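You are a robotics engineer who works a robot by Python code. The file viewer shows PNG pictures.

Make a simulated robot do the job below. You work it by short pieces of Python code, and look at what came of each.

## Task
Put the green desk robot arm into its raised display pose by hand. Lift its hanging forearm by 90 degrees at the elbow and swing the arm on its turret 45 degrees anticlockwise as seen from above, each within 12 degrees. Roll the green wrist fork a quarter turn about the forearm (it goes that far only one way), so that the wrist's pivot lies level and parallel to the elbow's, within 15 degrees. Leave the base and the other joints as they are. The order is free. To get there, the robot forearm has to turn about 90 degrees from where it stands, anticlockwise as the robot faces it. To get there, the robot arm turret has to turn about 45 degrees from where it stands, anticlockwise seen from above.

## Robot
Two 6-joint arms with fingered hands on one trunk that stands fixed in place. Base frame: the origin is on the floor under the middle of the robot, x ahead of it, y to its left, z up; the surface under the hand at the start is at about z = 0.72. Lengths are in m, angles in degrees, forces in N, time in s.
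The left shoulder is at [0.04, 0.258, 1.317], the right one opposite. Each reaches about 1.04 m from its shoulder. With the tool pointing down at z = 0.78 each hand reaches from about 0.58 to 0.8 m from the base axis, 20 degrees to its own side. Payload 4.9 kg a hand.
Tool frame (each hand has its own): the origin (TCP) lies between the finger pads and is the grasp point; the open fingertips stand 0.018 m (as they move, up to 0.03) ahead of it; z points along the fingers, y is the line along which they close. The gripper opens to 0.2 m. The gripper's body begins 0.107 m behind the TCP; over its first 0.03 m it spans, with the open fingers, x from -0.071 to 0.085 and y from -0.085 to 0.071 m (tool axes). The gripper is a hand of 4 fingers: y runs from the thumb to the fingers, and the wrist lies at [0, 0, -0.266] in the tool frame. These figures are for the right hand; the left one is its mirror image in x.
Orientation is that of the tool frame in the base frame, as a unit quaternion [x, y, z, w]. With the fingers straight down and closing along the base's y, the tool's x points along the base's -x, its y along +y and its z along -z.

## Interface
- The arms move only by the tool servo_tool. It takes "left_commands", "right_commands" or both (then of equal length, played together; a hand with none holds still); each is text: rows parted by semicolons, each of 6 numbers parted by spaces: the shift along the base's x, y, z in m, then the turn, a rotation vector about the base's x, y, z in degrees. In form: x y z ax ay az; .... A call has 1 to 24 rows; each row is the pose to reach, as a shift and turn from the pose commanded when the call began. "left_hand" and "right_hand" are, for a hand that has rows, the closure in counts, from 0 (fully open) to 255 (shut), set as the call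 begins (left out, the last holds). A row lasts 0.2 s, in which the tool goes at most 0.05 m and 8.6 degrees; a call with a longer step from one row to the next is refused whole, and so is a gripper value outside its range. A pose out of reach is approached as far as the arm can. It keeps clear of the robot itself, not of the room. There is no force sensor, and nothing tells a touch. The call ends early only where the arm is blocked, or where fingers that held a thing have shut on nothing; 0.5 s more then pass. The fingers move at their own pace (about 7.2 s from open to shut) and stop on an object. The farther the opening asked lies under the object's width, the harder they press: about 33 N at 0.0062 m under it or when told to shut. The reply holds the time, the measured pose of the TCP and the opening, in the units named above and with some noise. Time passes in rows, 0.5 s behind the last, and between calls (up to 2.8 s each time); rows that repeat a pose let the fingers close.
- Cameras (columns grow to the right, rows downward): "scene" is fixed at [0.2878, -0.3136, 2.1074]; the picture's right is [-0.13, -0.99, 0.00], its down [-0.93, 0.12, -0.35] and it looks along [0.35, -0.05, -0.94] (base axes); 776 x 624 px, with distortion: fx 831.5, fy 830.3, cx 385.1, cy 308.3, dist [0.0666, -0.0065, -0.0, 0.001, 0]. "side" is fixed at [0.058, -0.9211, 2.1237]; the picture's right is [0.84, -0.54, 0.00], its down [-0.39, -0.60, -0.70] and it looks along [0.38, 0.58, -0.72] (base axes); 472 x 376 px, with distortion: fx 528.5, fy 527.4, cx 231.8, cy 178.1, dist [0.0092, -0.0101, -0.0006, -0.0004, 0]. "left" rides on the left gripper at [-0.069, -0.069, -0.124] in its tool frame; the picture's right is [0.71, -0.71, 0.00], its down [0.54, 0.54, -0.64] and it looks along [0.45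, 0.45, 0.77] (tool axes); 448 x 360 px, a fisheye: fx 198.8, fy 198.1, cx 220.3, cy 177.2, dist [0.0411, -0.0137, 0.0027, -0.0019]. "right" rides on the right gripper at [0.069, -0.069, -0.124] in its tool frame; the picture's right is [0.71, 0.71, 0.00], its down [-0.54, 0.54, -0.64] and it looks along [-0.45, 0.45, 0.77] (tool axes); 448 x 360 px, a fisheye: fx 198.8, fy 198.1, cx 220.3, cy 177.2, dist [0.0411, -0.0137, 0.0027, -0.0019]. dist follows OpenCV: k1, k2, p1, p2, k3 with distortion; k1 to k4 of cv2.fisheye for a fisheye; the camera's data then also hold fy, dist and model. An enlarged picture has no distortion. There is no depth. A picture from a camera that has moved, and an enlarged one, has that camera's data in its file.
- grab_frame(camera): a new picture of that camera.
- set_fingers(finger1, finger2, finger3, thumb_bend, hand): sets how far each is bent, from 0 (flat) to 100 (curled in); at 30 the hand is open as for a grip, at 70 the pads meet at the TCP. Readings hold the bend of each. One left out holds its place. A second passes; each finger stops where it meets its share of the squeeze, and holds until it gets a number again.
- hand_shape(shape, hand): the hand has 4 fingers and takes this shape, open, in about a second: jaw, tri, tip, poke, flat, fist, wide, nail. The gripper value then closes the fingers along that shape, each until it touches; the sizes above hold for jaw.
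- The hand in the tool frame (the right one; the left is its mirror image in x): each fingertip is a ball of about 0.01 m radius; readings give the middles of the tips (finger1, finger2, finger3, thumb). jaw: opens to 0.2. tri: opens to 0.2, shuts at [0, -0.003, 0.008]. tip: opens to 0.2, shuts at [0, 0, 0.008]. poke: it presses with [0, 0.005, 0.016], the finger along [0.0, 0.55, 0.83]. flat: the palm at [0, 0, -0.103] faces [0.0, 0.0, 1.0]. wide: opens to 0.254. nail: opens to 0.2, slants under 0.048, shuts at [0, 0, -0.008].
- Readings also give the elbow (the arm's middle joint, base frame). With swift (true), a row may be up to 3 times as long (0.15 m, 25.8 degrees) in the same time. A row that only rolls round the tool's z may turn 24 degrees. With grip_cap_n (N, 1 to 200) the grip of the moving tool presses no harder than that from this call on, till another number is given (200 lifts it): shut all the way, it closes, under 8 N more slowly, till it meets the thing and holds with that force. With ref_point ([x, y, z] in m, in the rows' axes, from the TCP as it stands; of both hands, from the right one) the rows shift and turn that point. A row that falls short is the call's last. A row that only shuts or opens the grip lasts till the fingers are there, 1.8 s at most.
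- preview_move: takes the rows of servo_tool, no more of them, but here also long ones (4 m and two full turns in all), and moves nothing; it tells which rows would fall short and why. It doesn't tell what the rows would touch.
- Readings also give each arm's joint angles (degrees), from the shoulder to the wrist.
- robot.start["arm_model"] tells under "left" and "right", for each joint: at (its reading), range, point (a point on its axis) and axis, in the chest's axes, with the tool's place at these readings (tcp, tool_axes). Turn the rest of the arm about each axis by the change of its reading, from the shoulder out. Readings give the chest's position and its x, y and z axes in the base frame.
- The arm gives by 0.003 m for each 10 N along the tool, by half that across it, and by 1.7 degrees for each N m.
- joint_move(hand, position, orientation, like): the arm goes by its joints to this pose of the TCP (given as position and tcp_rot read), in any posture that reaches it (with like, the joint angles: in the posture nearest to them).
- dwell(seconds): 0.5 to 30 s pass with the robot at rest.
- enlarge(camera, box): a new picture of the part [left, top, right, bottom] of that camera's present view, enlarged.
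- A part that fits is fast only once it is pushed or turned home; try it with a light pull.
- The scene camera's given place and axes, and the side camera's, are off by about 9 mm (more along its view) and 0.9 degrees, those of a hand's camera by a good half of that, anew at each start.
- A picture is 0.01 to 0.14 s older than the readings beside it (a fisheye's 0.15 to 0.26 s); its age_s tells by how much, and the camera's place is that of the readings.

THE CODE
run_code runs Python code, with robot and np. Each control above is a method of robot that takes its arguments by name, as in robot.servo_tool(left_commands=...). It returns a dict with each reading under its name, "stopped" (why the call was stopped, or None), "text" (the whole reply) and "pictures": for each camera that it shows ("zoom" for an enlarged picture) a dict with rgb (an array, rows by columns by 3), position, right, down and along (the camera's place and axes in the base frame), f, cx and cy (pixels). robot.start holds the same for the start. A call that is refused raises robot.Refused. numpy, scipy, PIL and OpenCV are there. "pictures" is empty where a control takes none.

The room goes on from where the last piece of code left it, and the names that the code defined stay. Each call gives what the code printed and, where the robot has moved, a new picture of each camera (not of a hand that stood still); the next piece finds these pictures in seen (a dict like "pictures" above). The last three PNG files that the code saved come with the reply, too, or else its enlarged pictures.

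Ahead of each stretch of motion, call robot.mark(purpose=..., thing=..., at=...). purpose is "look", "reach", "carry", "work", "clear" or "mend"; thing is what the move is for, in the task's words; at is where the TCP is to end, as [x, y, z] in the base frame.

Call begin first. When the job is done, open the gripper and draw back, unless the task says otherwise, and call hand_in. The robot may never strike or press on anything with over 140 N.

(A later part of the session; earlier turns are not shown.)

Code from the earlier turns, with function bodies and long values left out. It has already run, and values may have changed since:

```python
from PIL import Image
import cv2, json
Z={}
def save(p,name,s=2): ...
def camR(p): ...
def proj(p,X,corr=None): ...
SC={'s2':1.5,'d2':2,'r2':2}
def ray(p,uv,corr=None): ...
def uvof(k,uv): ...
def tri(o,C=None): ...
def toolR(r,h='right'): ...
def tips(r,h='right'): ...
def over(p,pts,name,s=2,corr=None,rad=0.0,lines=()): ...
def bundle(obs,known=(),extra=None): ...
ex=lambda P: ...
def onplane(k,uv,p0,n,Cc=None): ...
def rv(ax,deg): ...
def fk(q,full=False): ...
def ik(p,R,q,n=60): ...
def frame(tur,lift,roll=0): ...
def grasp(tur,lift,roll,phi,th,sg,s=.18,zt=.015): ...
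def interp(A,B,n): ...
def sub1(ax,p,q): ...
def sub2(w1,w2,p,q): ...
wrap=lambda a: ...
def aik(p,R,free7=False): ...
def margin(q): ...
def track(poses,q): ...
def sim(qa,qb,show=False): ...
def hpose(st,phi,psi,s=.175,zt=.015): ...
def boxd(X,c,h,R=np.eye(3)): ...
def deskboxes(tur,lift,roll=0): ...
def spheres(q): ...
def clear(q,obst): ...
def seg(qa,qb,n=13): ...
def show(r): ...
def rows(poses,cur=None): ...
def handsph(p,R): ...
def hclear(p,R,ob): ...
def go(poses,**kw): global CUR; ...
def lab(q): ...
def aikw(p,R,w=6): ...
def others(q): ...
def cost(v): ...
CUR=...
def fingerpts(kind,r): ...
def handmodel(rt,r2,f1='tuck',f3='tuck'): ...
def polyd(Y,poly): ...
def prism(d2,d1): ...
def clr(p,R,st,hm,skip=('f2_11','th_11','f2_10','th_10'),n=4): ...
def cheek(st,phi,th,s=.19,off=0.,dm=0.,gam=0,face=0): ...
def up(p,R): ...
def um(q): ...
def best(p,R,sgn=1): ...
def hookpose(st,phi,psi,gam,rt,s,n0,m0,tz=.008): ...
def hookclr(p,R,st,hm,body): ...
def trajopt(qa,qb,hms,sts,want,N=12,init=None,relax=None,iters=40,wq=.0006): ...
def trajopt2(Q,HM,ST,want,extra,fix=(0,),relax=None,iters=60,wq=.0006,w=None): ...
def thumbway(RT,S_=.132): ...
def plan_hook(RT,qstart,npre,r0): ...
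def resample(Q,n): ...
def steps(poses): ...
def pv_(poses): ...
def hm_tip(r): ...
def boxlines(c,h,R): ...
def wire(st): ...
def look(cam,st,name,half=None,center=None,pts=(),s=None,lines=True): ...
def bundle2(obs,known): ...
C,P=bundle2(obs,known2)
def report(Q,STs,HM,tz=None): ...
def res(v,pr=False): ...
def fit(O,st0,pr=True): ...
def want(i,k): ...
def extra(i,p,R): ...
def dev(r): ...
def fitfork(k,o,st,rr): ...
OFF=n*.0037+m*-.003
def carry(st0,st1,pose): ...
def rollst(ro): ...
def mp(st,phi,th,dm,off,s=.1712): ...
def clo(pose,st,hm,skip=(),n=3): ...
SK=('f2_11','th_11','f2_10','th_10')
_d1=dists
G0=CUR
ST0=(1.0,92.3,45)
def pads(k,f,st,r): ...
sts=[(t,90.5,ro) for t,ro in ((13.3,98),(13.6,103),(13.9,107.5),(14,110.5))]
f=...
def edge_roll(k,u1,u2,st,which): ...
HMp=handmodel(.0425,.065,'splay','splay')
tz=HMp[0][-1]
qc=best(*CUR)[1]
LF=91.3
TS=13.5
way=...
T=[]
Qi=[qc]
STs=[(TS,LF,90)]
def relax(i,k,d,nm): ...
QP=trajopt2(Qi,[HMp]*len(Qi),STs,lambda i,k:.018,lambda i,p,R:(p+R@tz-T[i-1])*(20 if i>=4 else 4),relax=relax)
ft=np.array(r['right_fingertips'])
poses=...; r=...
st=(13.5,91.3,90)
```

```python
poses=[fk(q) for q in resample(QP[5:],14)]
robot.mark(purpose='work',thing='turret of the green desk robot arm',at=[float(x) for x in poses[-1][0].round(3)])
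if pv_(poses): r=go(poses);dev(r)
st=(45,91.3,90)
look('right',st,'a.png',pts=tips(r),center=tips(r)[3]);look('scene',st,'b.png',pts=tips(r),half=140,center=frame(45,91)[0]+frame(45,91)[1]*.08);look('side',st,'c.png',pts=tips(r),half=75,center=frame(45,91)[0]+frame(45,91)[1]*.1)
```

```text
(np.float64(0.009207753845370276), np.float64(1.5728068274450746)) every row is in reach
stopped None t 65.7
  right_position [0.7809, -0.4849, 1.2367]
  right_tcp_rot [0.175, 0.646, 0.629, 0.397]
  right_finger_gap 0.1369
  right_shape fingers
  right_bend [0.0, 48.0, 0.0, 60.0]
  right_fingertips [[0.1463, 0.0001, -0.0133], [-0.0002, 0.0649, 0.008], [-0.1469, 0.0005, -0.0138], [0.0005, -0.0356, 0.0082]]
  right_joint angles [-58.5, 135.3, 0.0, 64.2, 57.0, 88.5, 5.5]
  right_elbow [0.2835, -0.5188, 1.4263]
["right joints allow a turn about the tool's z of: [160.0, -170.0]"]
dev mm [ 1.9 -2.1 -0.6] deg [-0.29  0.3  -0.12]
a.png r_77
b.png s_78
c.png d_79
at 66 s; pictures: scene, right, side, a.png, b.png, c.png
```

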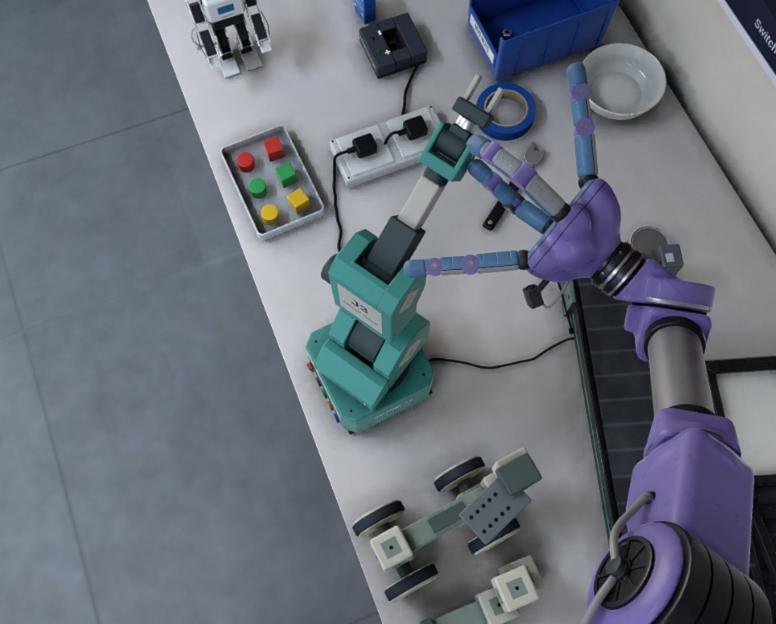

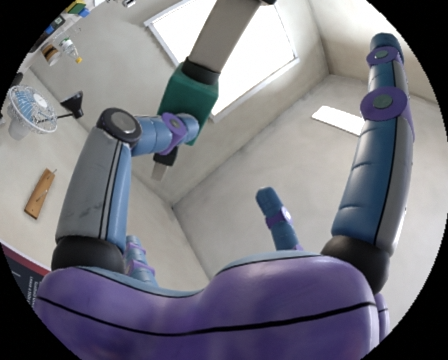

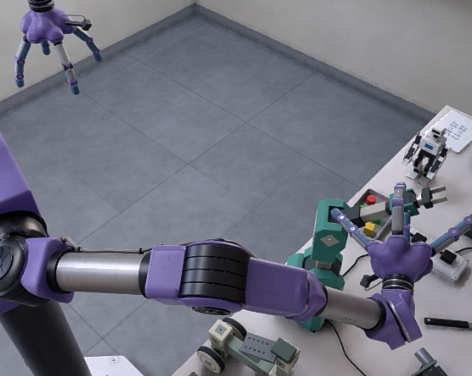

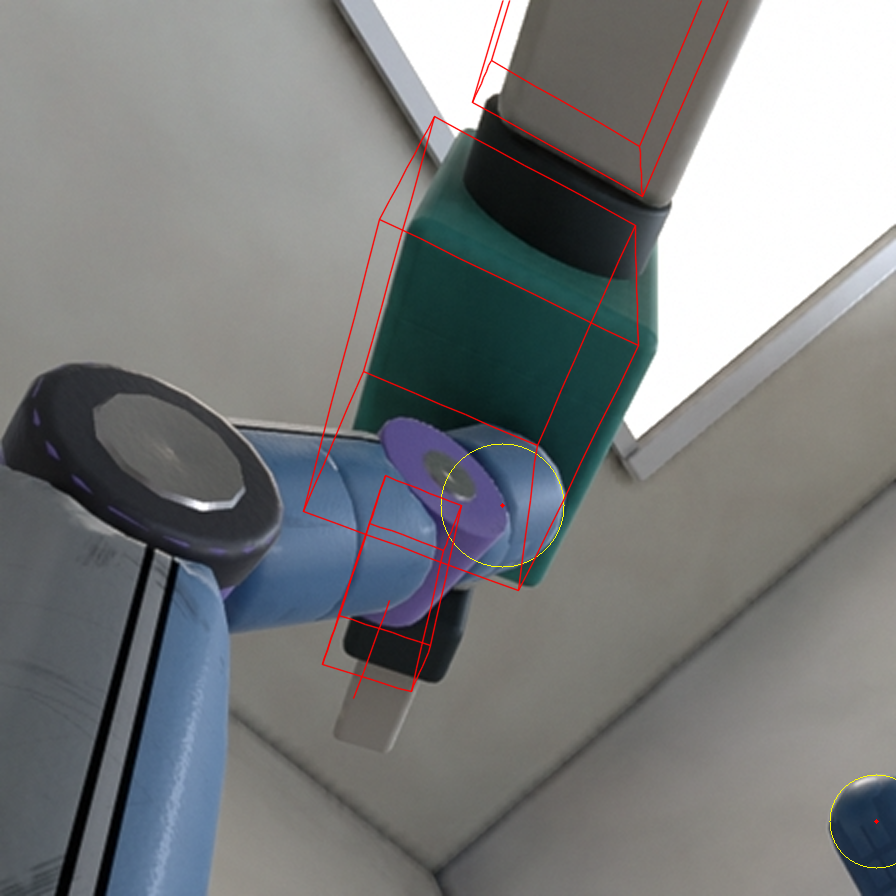

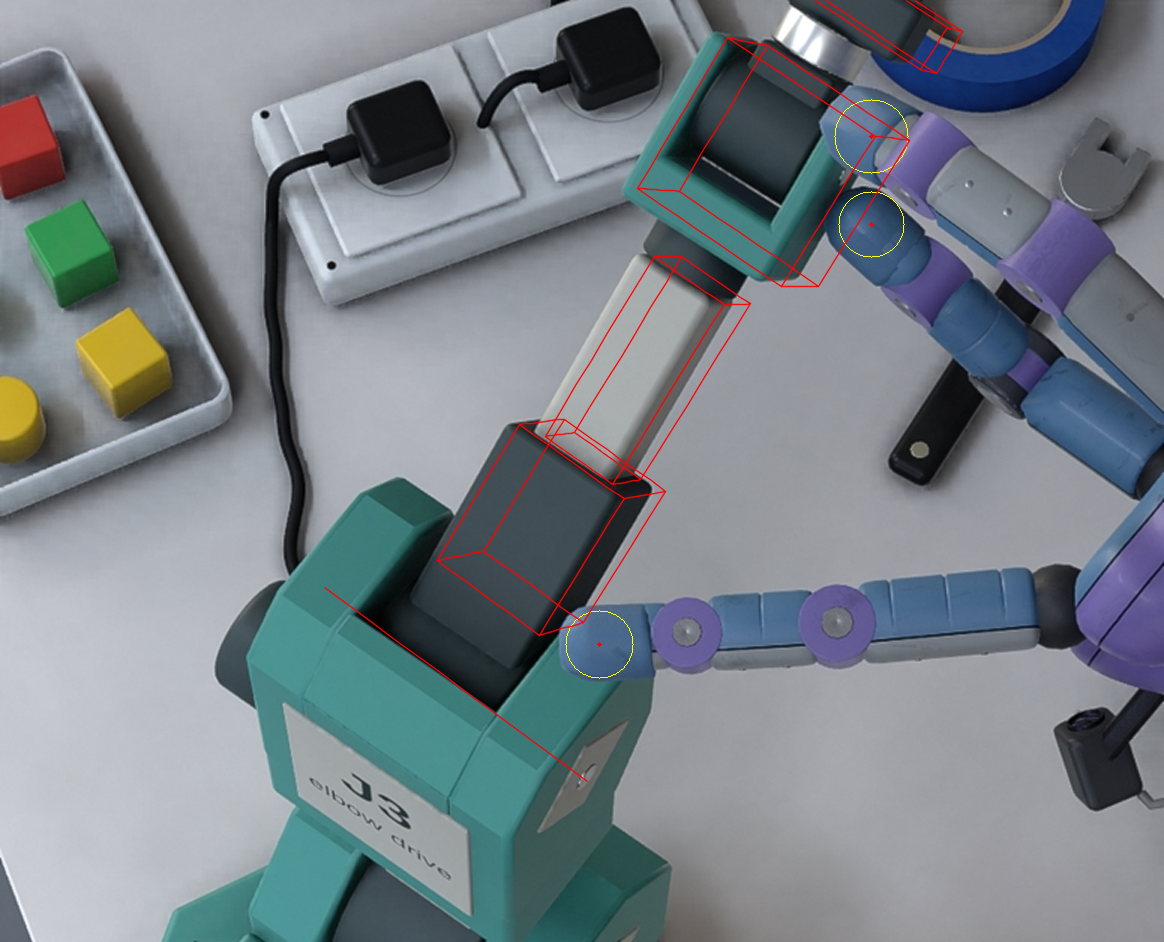

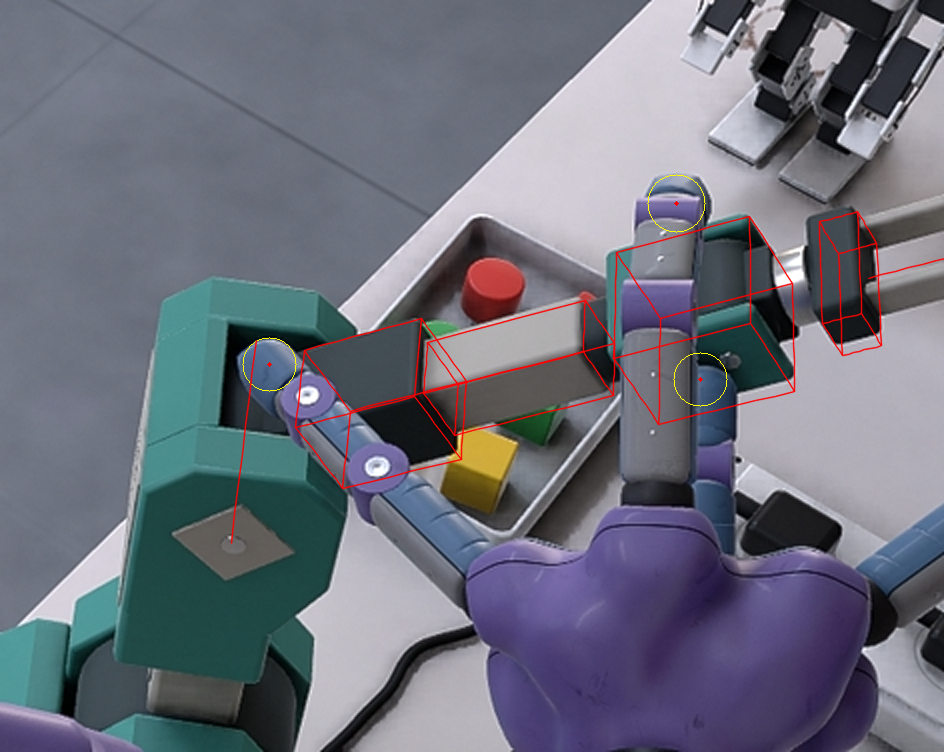

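```python
E,a,n,m=frame(45,91);d=-m*.16+np.array([-.03,0,.08])
poses=[(CUR[0]+d*t,CUR[1]) for t in (.06,.17,.32,.49,.66,.81,.93,1)]
print([round(best(*x)[0]) for x in poses],[clo(x,st,handmodel(.11,.11,'f','f'),(),1) for x in poses[:3]])
robot.mark(purpose='clear',thing='green desk robot arm',at=[float(x) for x in poses[-1][0].round(3)])
if pv_(poses): r=go(poses,right_hand=0)
```

```text
[9, 13, 18, 23, 16, 9, 0, -99] [[(0.0314, 'fork', 'th_11')], [(0.0347, 'fork', 'th_11')], [(0.0525, 'fork', 'th_11')]]
(np.float64(0.03391234229674237), np.float64(0.0)) right hand would fall short: row 8 (row 8: the arm can't take that pose from this posture; short by 0.004 m and 0.0 degrees; no clear posture reaches the last pose from here; it does with the tool turned by [-10.0, 9.0, 7.0] degrees about the base axes)
at 66 s; pictures: scene, side
```

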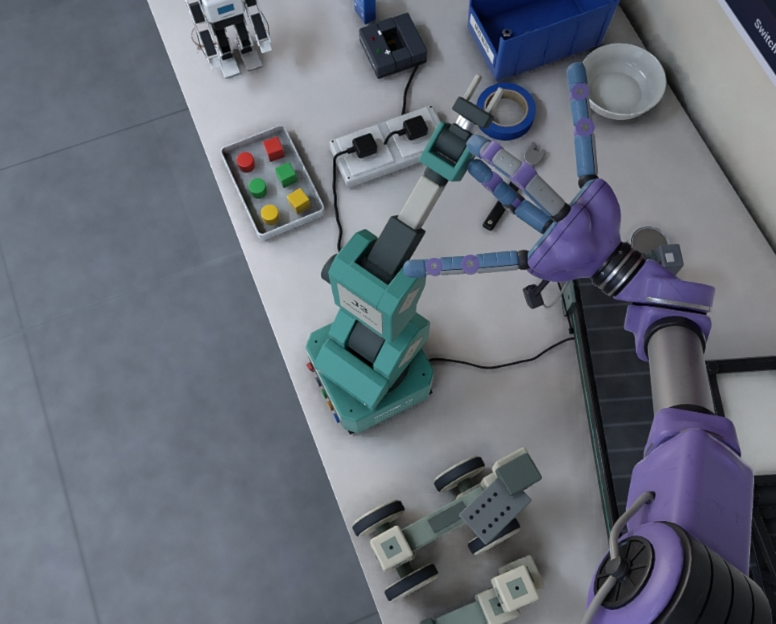

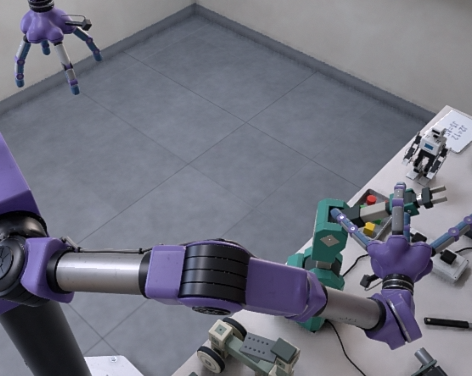

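```python
k1=look('scene',st,'a.png',half=75,center=E+a*.2,lines=False);k2=look('side',st,'b.png',half=80,center=E+a*.11-[0,0,.05],lines=False)
zb=robot.enlarge(camera='scene',box=[295,300,445,440])['pictures']['zoom'];Z['s_b']=zb;SC['s_b']=1.5
now=robot.grab_frame(camera='scene')['pictures']['scene']['rgb']
df=np.abs(cv2.GaussianBlur(now,(3,3),0).astype(int)-cv2.GaussianBlur(Z['s0']['rgb'],(3,3),0)).clip(0,63).astype(np.uint8)*4
Image.fromarray(np.hstack([df,(zb['rgb'][:624]//2+Z['s4']['rgb'][:624]//2)])).save('c.png')
```

```text
a.png s_80
b.png d_81
at 66 s; pictures: a.png, b.png, c.png
```

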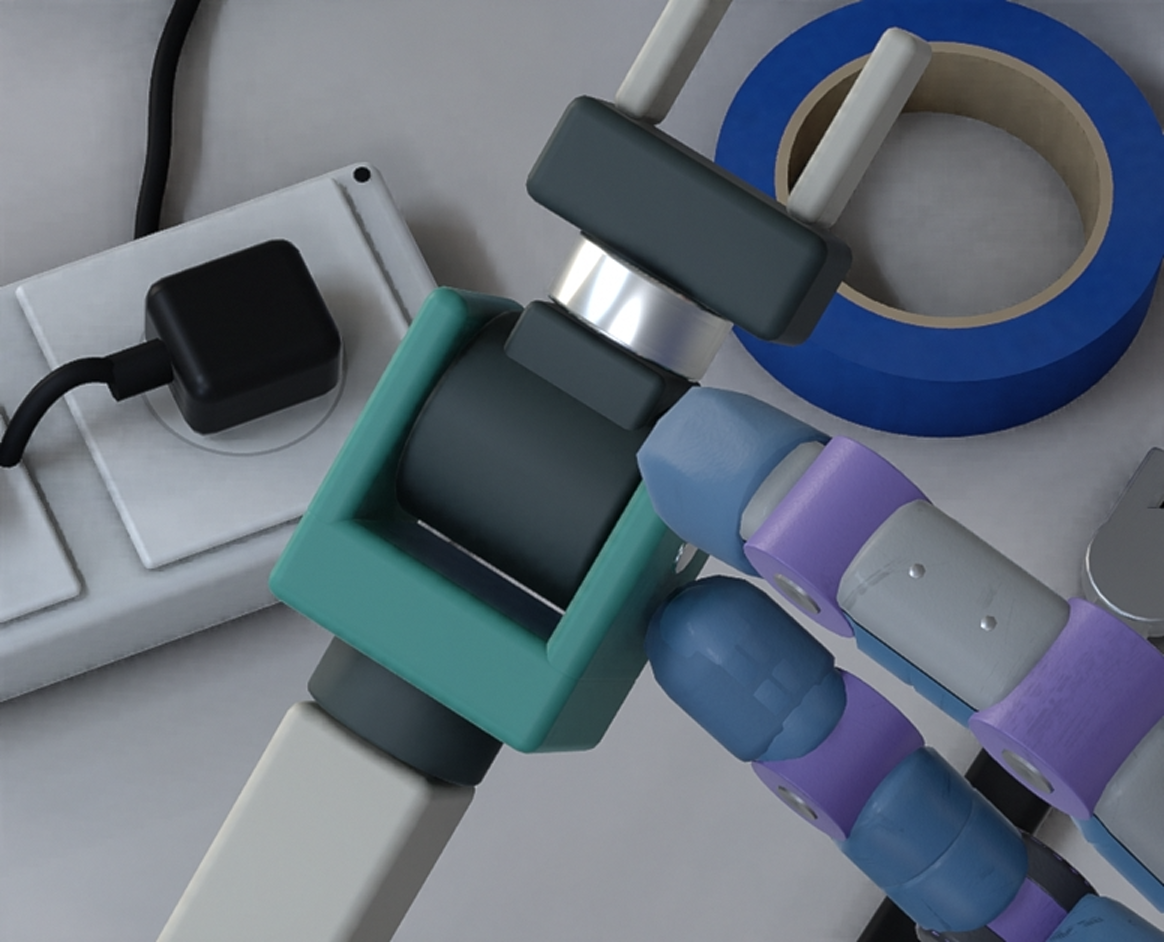

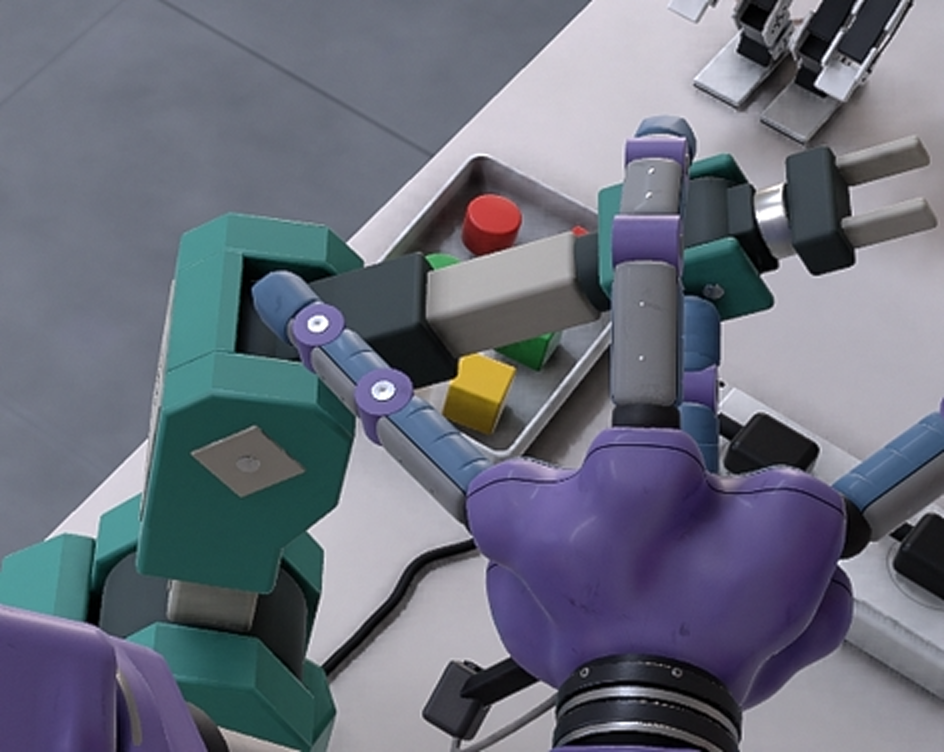

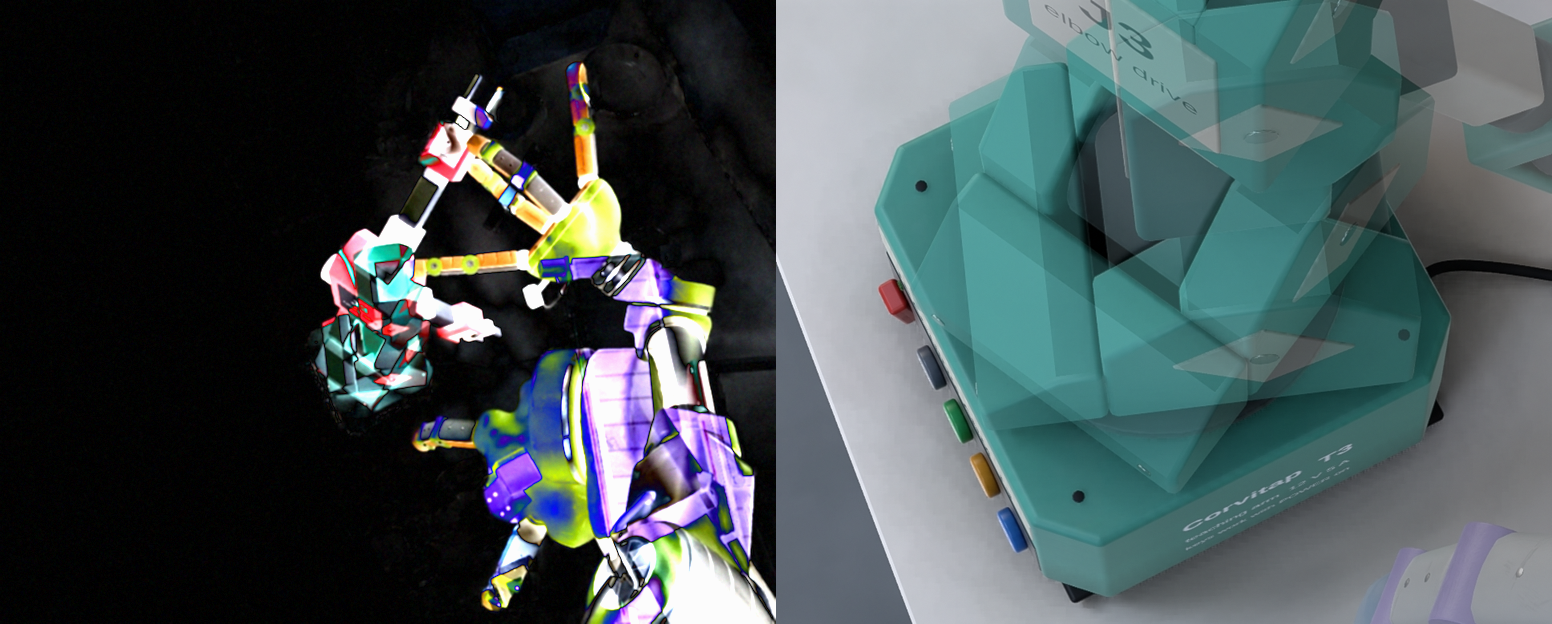

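```python
poses=[(CUR[0]+np.array([-.19*t,-.045*(1-(1-t)**3),.08*t]),CUR[1]) for t in (.05,.15,.29,.45,.62,.78,.91,1)]
print([round(best(*x)[0]) for x in poses],[clo(x,st,handmodel(.11,.11,'f','f'),(),1)+clo(x,st,HMp,(),1) for x in poses])
robot.mark(purpose='clear',thing='green desk robot arm',at=[float(x) for x in poses[-1][0].round(3)])
if min(clo(x,st,HMp,(),1)[0][0] for x in poses[1:])>.02 and pv_(poses): r=go(poses,right_hand=0)
```

```text
[9, 13, 20, 19, 3, -99, -99, -99] [[(0.0317, 'fork', 'th_11'), (0.0093, 'fork', 'th_11')], [(0.0353, 'fork', 'th_11'), (0.0306, 'fork', 'th_11')], [(0.0528, 'fork', 'th_11'), (0.0584, 'fork', 'th_11')], [(0.0788, 'fork', 'th_11'), (0.0898, 'fork', 'th_11')], [(0.1058, 'fork', 'th_11'), (0.1224, 'fork', 'th_11')], [(0.1301, 'fork', 'th_11'), (0.1526, 'fork', 'th_11')], [(0.1511, 'fork', 'th_11'), (0.1771, 'fork', 'th_11')], [(0.1619, 'eplate', 'th_11'), (0.1943, 'fork', 'th_11')]]
(np.float64(0.03540376619786694), np.float64(0.0)) right hand would fall short: row 6, 7, 8 (row 6: the arm can't take that pose from this posture; short by 0.023 m and 0.0 degrees; no clear posture reaches the last pose from here; it does with the tool turned by [-19.0, 18.0, 14.0] degrees about the base axes)
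at 66 s; pictures: scene, side
```

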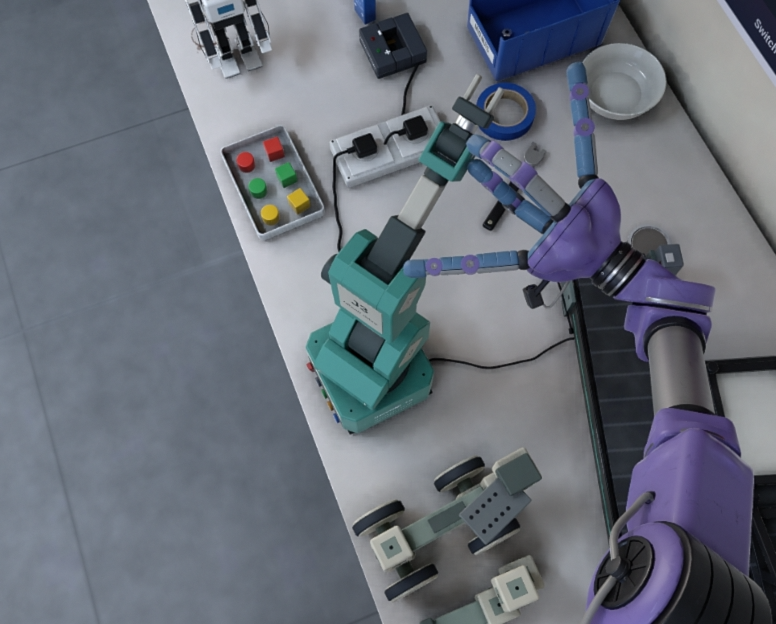

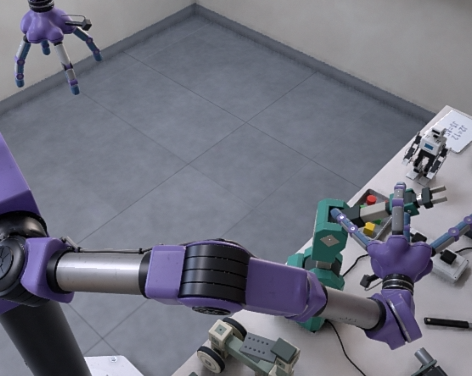

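```python
d=-m*.16+np.array([0,0,.07])
poses=[(CUR[0]+d*t,rv([0,0,1],-15*t)@CUR[1]) for t in (.06,.17,.32,.49,.66,.81,.93,1)]
print([round(best(*x)[0]) for x in poses],[clo(x,st,HMp,(),1) for x in poses])
robot.mark(purpose='clear',thing='green desk robot arm',at=[float(x) for x in poses[-1][0].round(3)])
if min(clo(x,st,HMp,(),1)[0][0] for x in poses[1:])>.02 and pv_(poses):
    r=go(poses,right_hand=0)
    k1=look('scene',st,'a.png',half=80,center=E+a*.2,lines=False);k2=look('side',st,'b.png',half=80,center=E+a*.11-[0,0,.05],lines=False);k3=look('right',st,'c.png',center=E+a*.17)
```

```text
[10, 14, 20, 21, 11, -99, -99, -99] [[(0.0078, 'fork', 'th_11')], [(0.0258, 'fork', 'th_11')], [(0.0503, 'fork', 'th_11')], [(0.0785, 'fork', 'th_11')], [(0.1073, 'fork', 'th_11')], [(0.1331, 'fork', 'th_11')], [(0.1539, 'fork', 'th_11')], [(0.1662, 'fork', 'th_11')]]
(np.float64(0.029689223634174103), np.float64(2.550000000000003)) right hand would fall short: row 7, 8 (row 7: the arm can't take that pose from this posture; short by 0.021 m and 2.0 degrees; no clear posture reaches the last pose from here; it does with the tool turned by [-3.0, 3.0, 14.0] degrees about the base axes)
at 66 s; pictures: scene, side
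```

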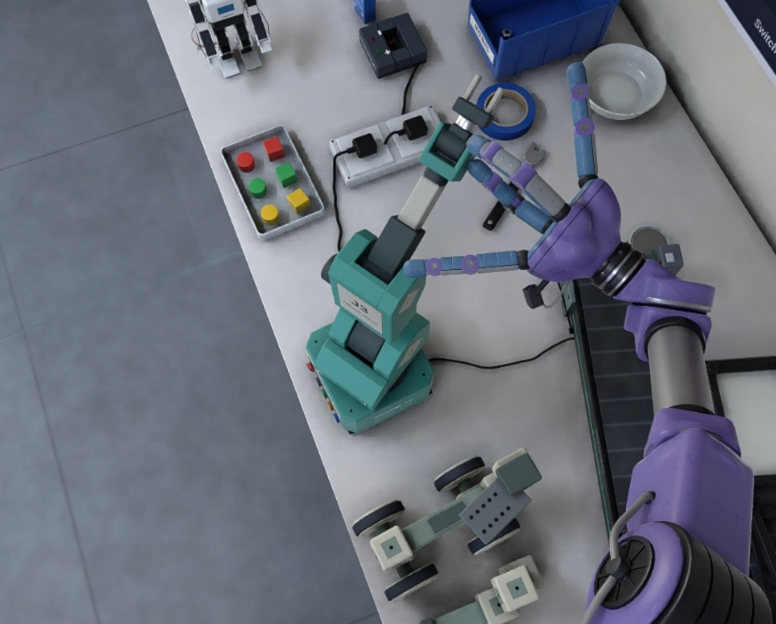

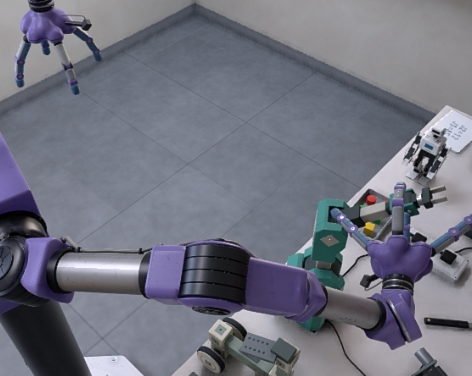

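```python
d=-m*.155+np.array([0,0,.08])
poses=[(CUR[0]+d*t,rv([-10,9,5],25*t)@CUR[1]) for t in (.06,.17,.32,.49,.66,.81,.93,1)]
print([round(best(*x)[0]) for x in poses],[clo(x,st,HMp,(),1) for x in poses])
robot.mark(purpose='clear',thing='green desk robot arm',at=[float(x) for x in poses[-1][0].round(3)])
if min(clo(x,st,HMp,(),1)[0][0] for x in poses[1:])>.02 and pv_(poses):
    r=go(poses,right_hand=0)
    k1=look('scene',st,'a.png',half=80,center=E+a*.2,lines=False);k2=look('side',st,'b.png',half=80,center=E+a*.11-[0,0,.05],lines=False);k3=look('right',st,'c.png',center=E+a*.17)
```

```text
[9, 13, 17, 21, 23, 24, 23, 22] [[(0.0082, 'fork', 'th_11')], [(0.0268, 'fork', 'th_11')], [(0.0522, 'fork', 'th_11')], [(0.0818, 'fork', 'th_11')], [(0.112, 'fork', 'th_11')], [(0.1392, 'fork', 'th_11')], [(0.1612, 'fork', 'th_11')], [(0.1741, 'fork', 'th_11')]]
(np.float64(0.02965269802227118), np.float64(4.250000000000004)) every row is in reach
stopped None t 68.1
  right_position [0.6691, -0.5911, 1.3164]
  right_tcp_rot [0.147, 0.791, 0.523, 0.281]
  right_finger_gap 0.1995
  right_shape tip
  right_bend [0.0, 30.0, 0.0, 30.0]
  right_fingertips [[0.1463, 0.0001, -0.0133], [0.0003, 0.109, 0.0085], [-0.1462, -0.0005, -0.013], [0.0004, -0.11, 0.0079]]
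  right_joint angles [-34.5, 121.9, 0.0, 55.6, 1.5, 92.5, 35.0]
  right_elbow [0.1778, -0.5736, 1.4615]
["right joints allow a turn about the tool's z of: [130.0, -200.0]"]
a.png s_83
b.png d_84
c.png r_85
at 68 s; pictures: scene, right, side, a.png, b.png, c.png
```

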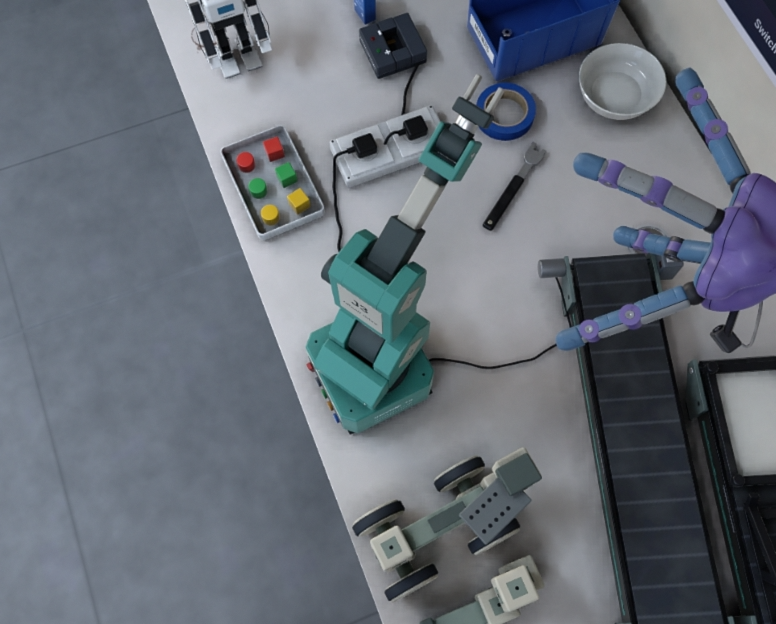

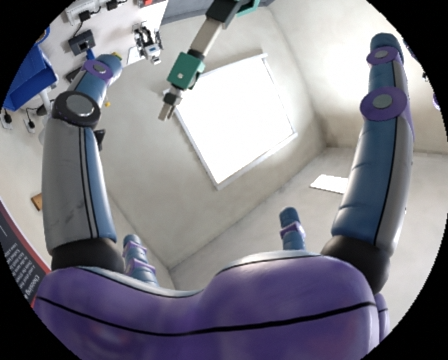

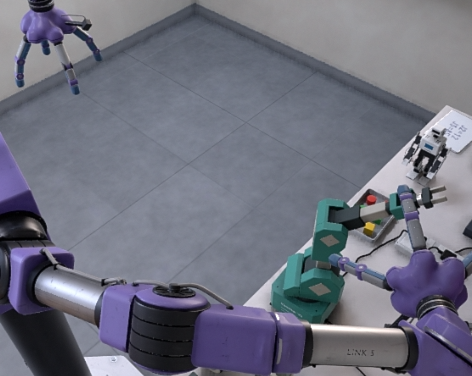

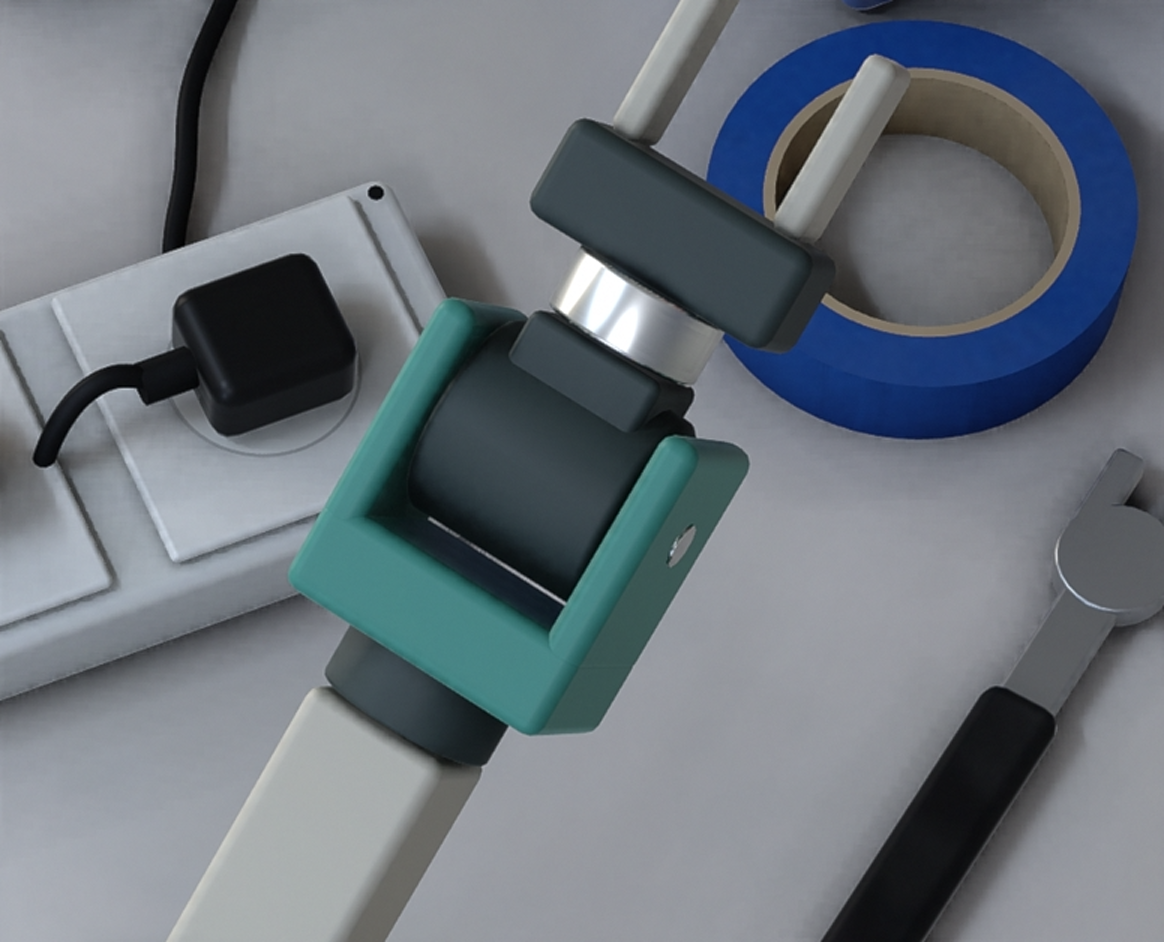

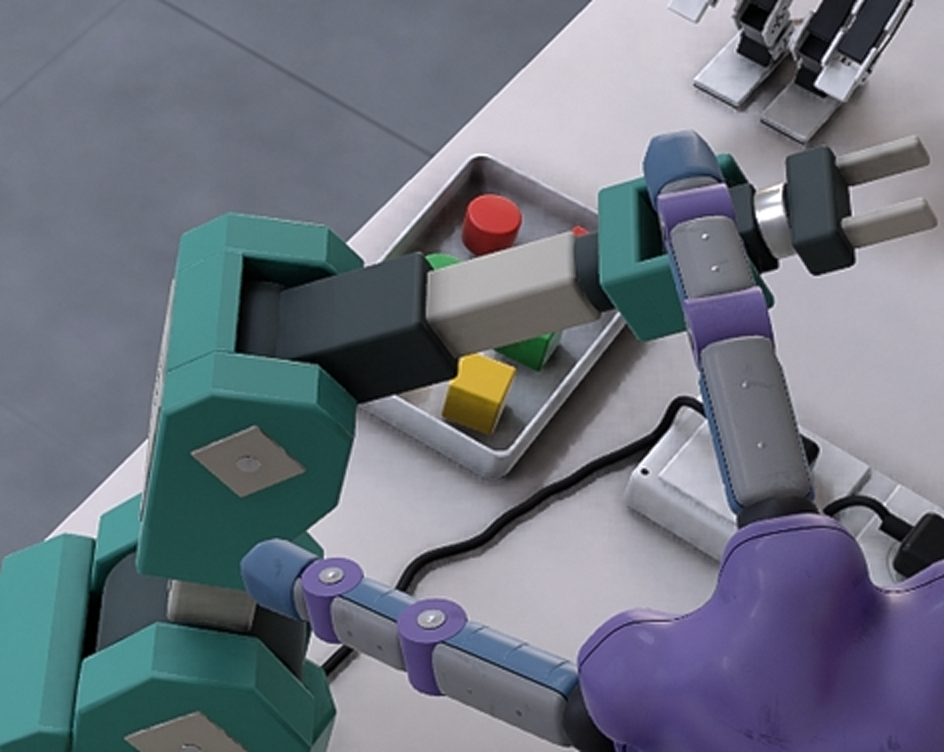

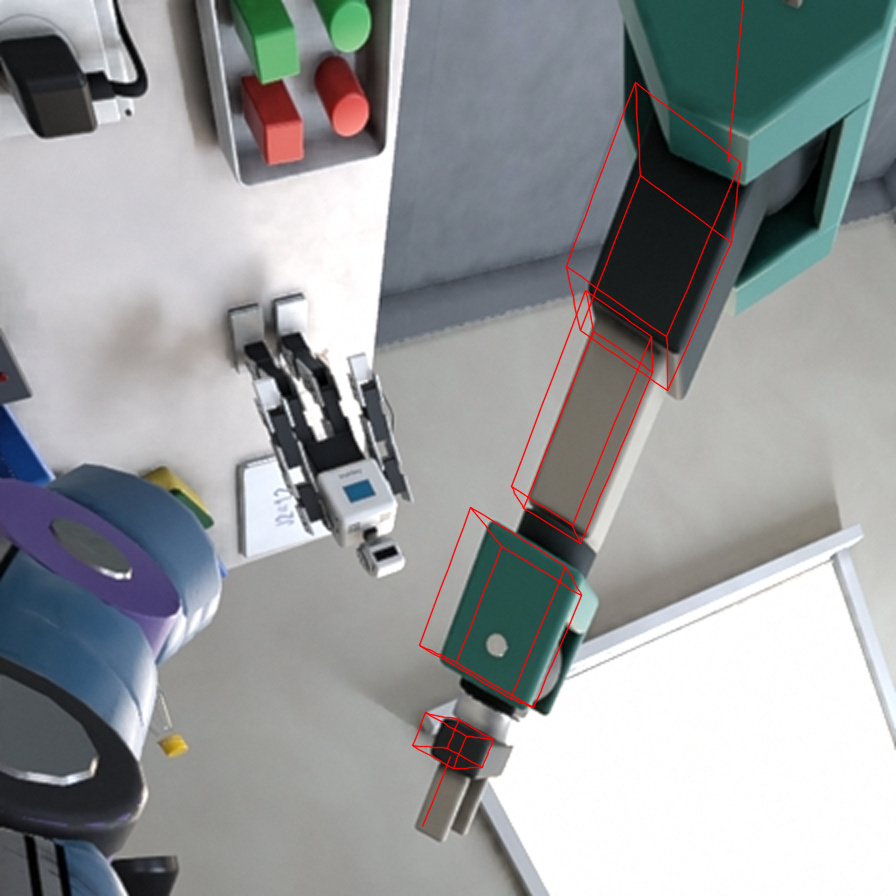

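```python
v=fit({'s_83':{'f_t_if':(287,580),'f_b_if':(447,295),'f_b_of':(700,443),'f_t_of':(530,738),'f_t_on':(595,733),'f_b_on':(752,456),'wpin':(682,546)},'s_78':{'epin':(585,777)},
'd_84':{'f_t_if':(600,187),'f_t_of':(604,280),'f_t_on':(638,343),'epin':(248,463)},'r_85':{'wpin':(497,644),'f_t_on':(490,519),'f_b_on':(439,658)}},[45,91,90],False)
print('roll by edges',edge_roll('s_83',(300,592),(520,732),v,'n'),edge_roll('d_84',(604,284),(636,340),v,'m'))
```

```text
state [47.  91.8 88.5] shift [-0.0017  0.     -0.0005]
roll by edges 90.5 77.9
at 68 s; pictures: none, as the robot has not moved
```

Request:
hand_in()

```text
Handed in.
```

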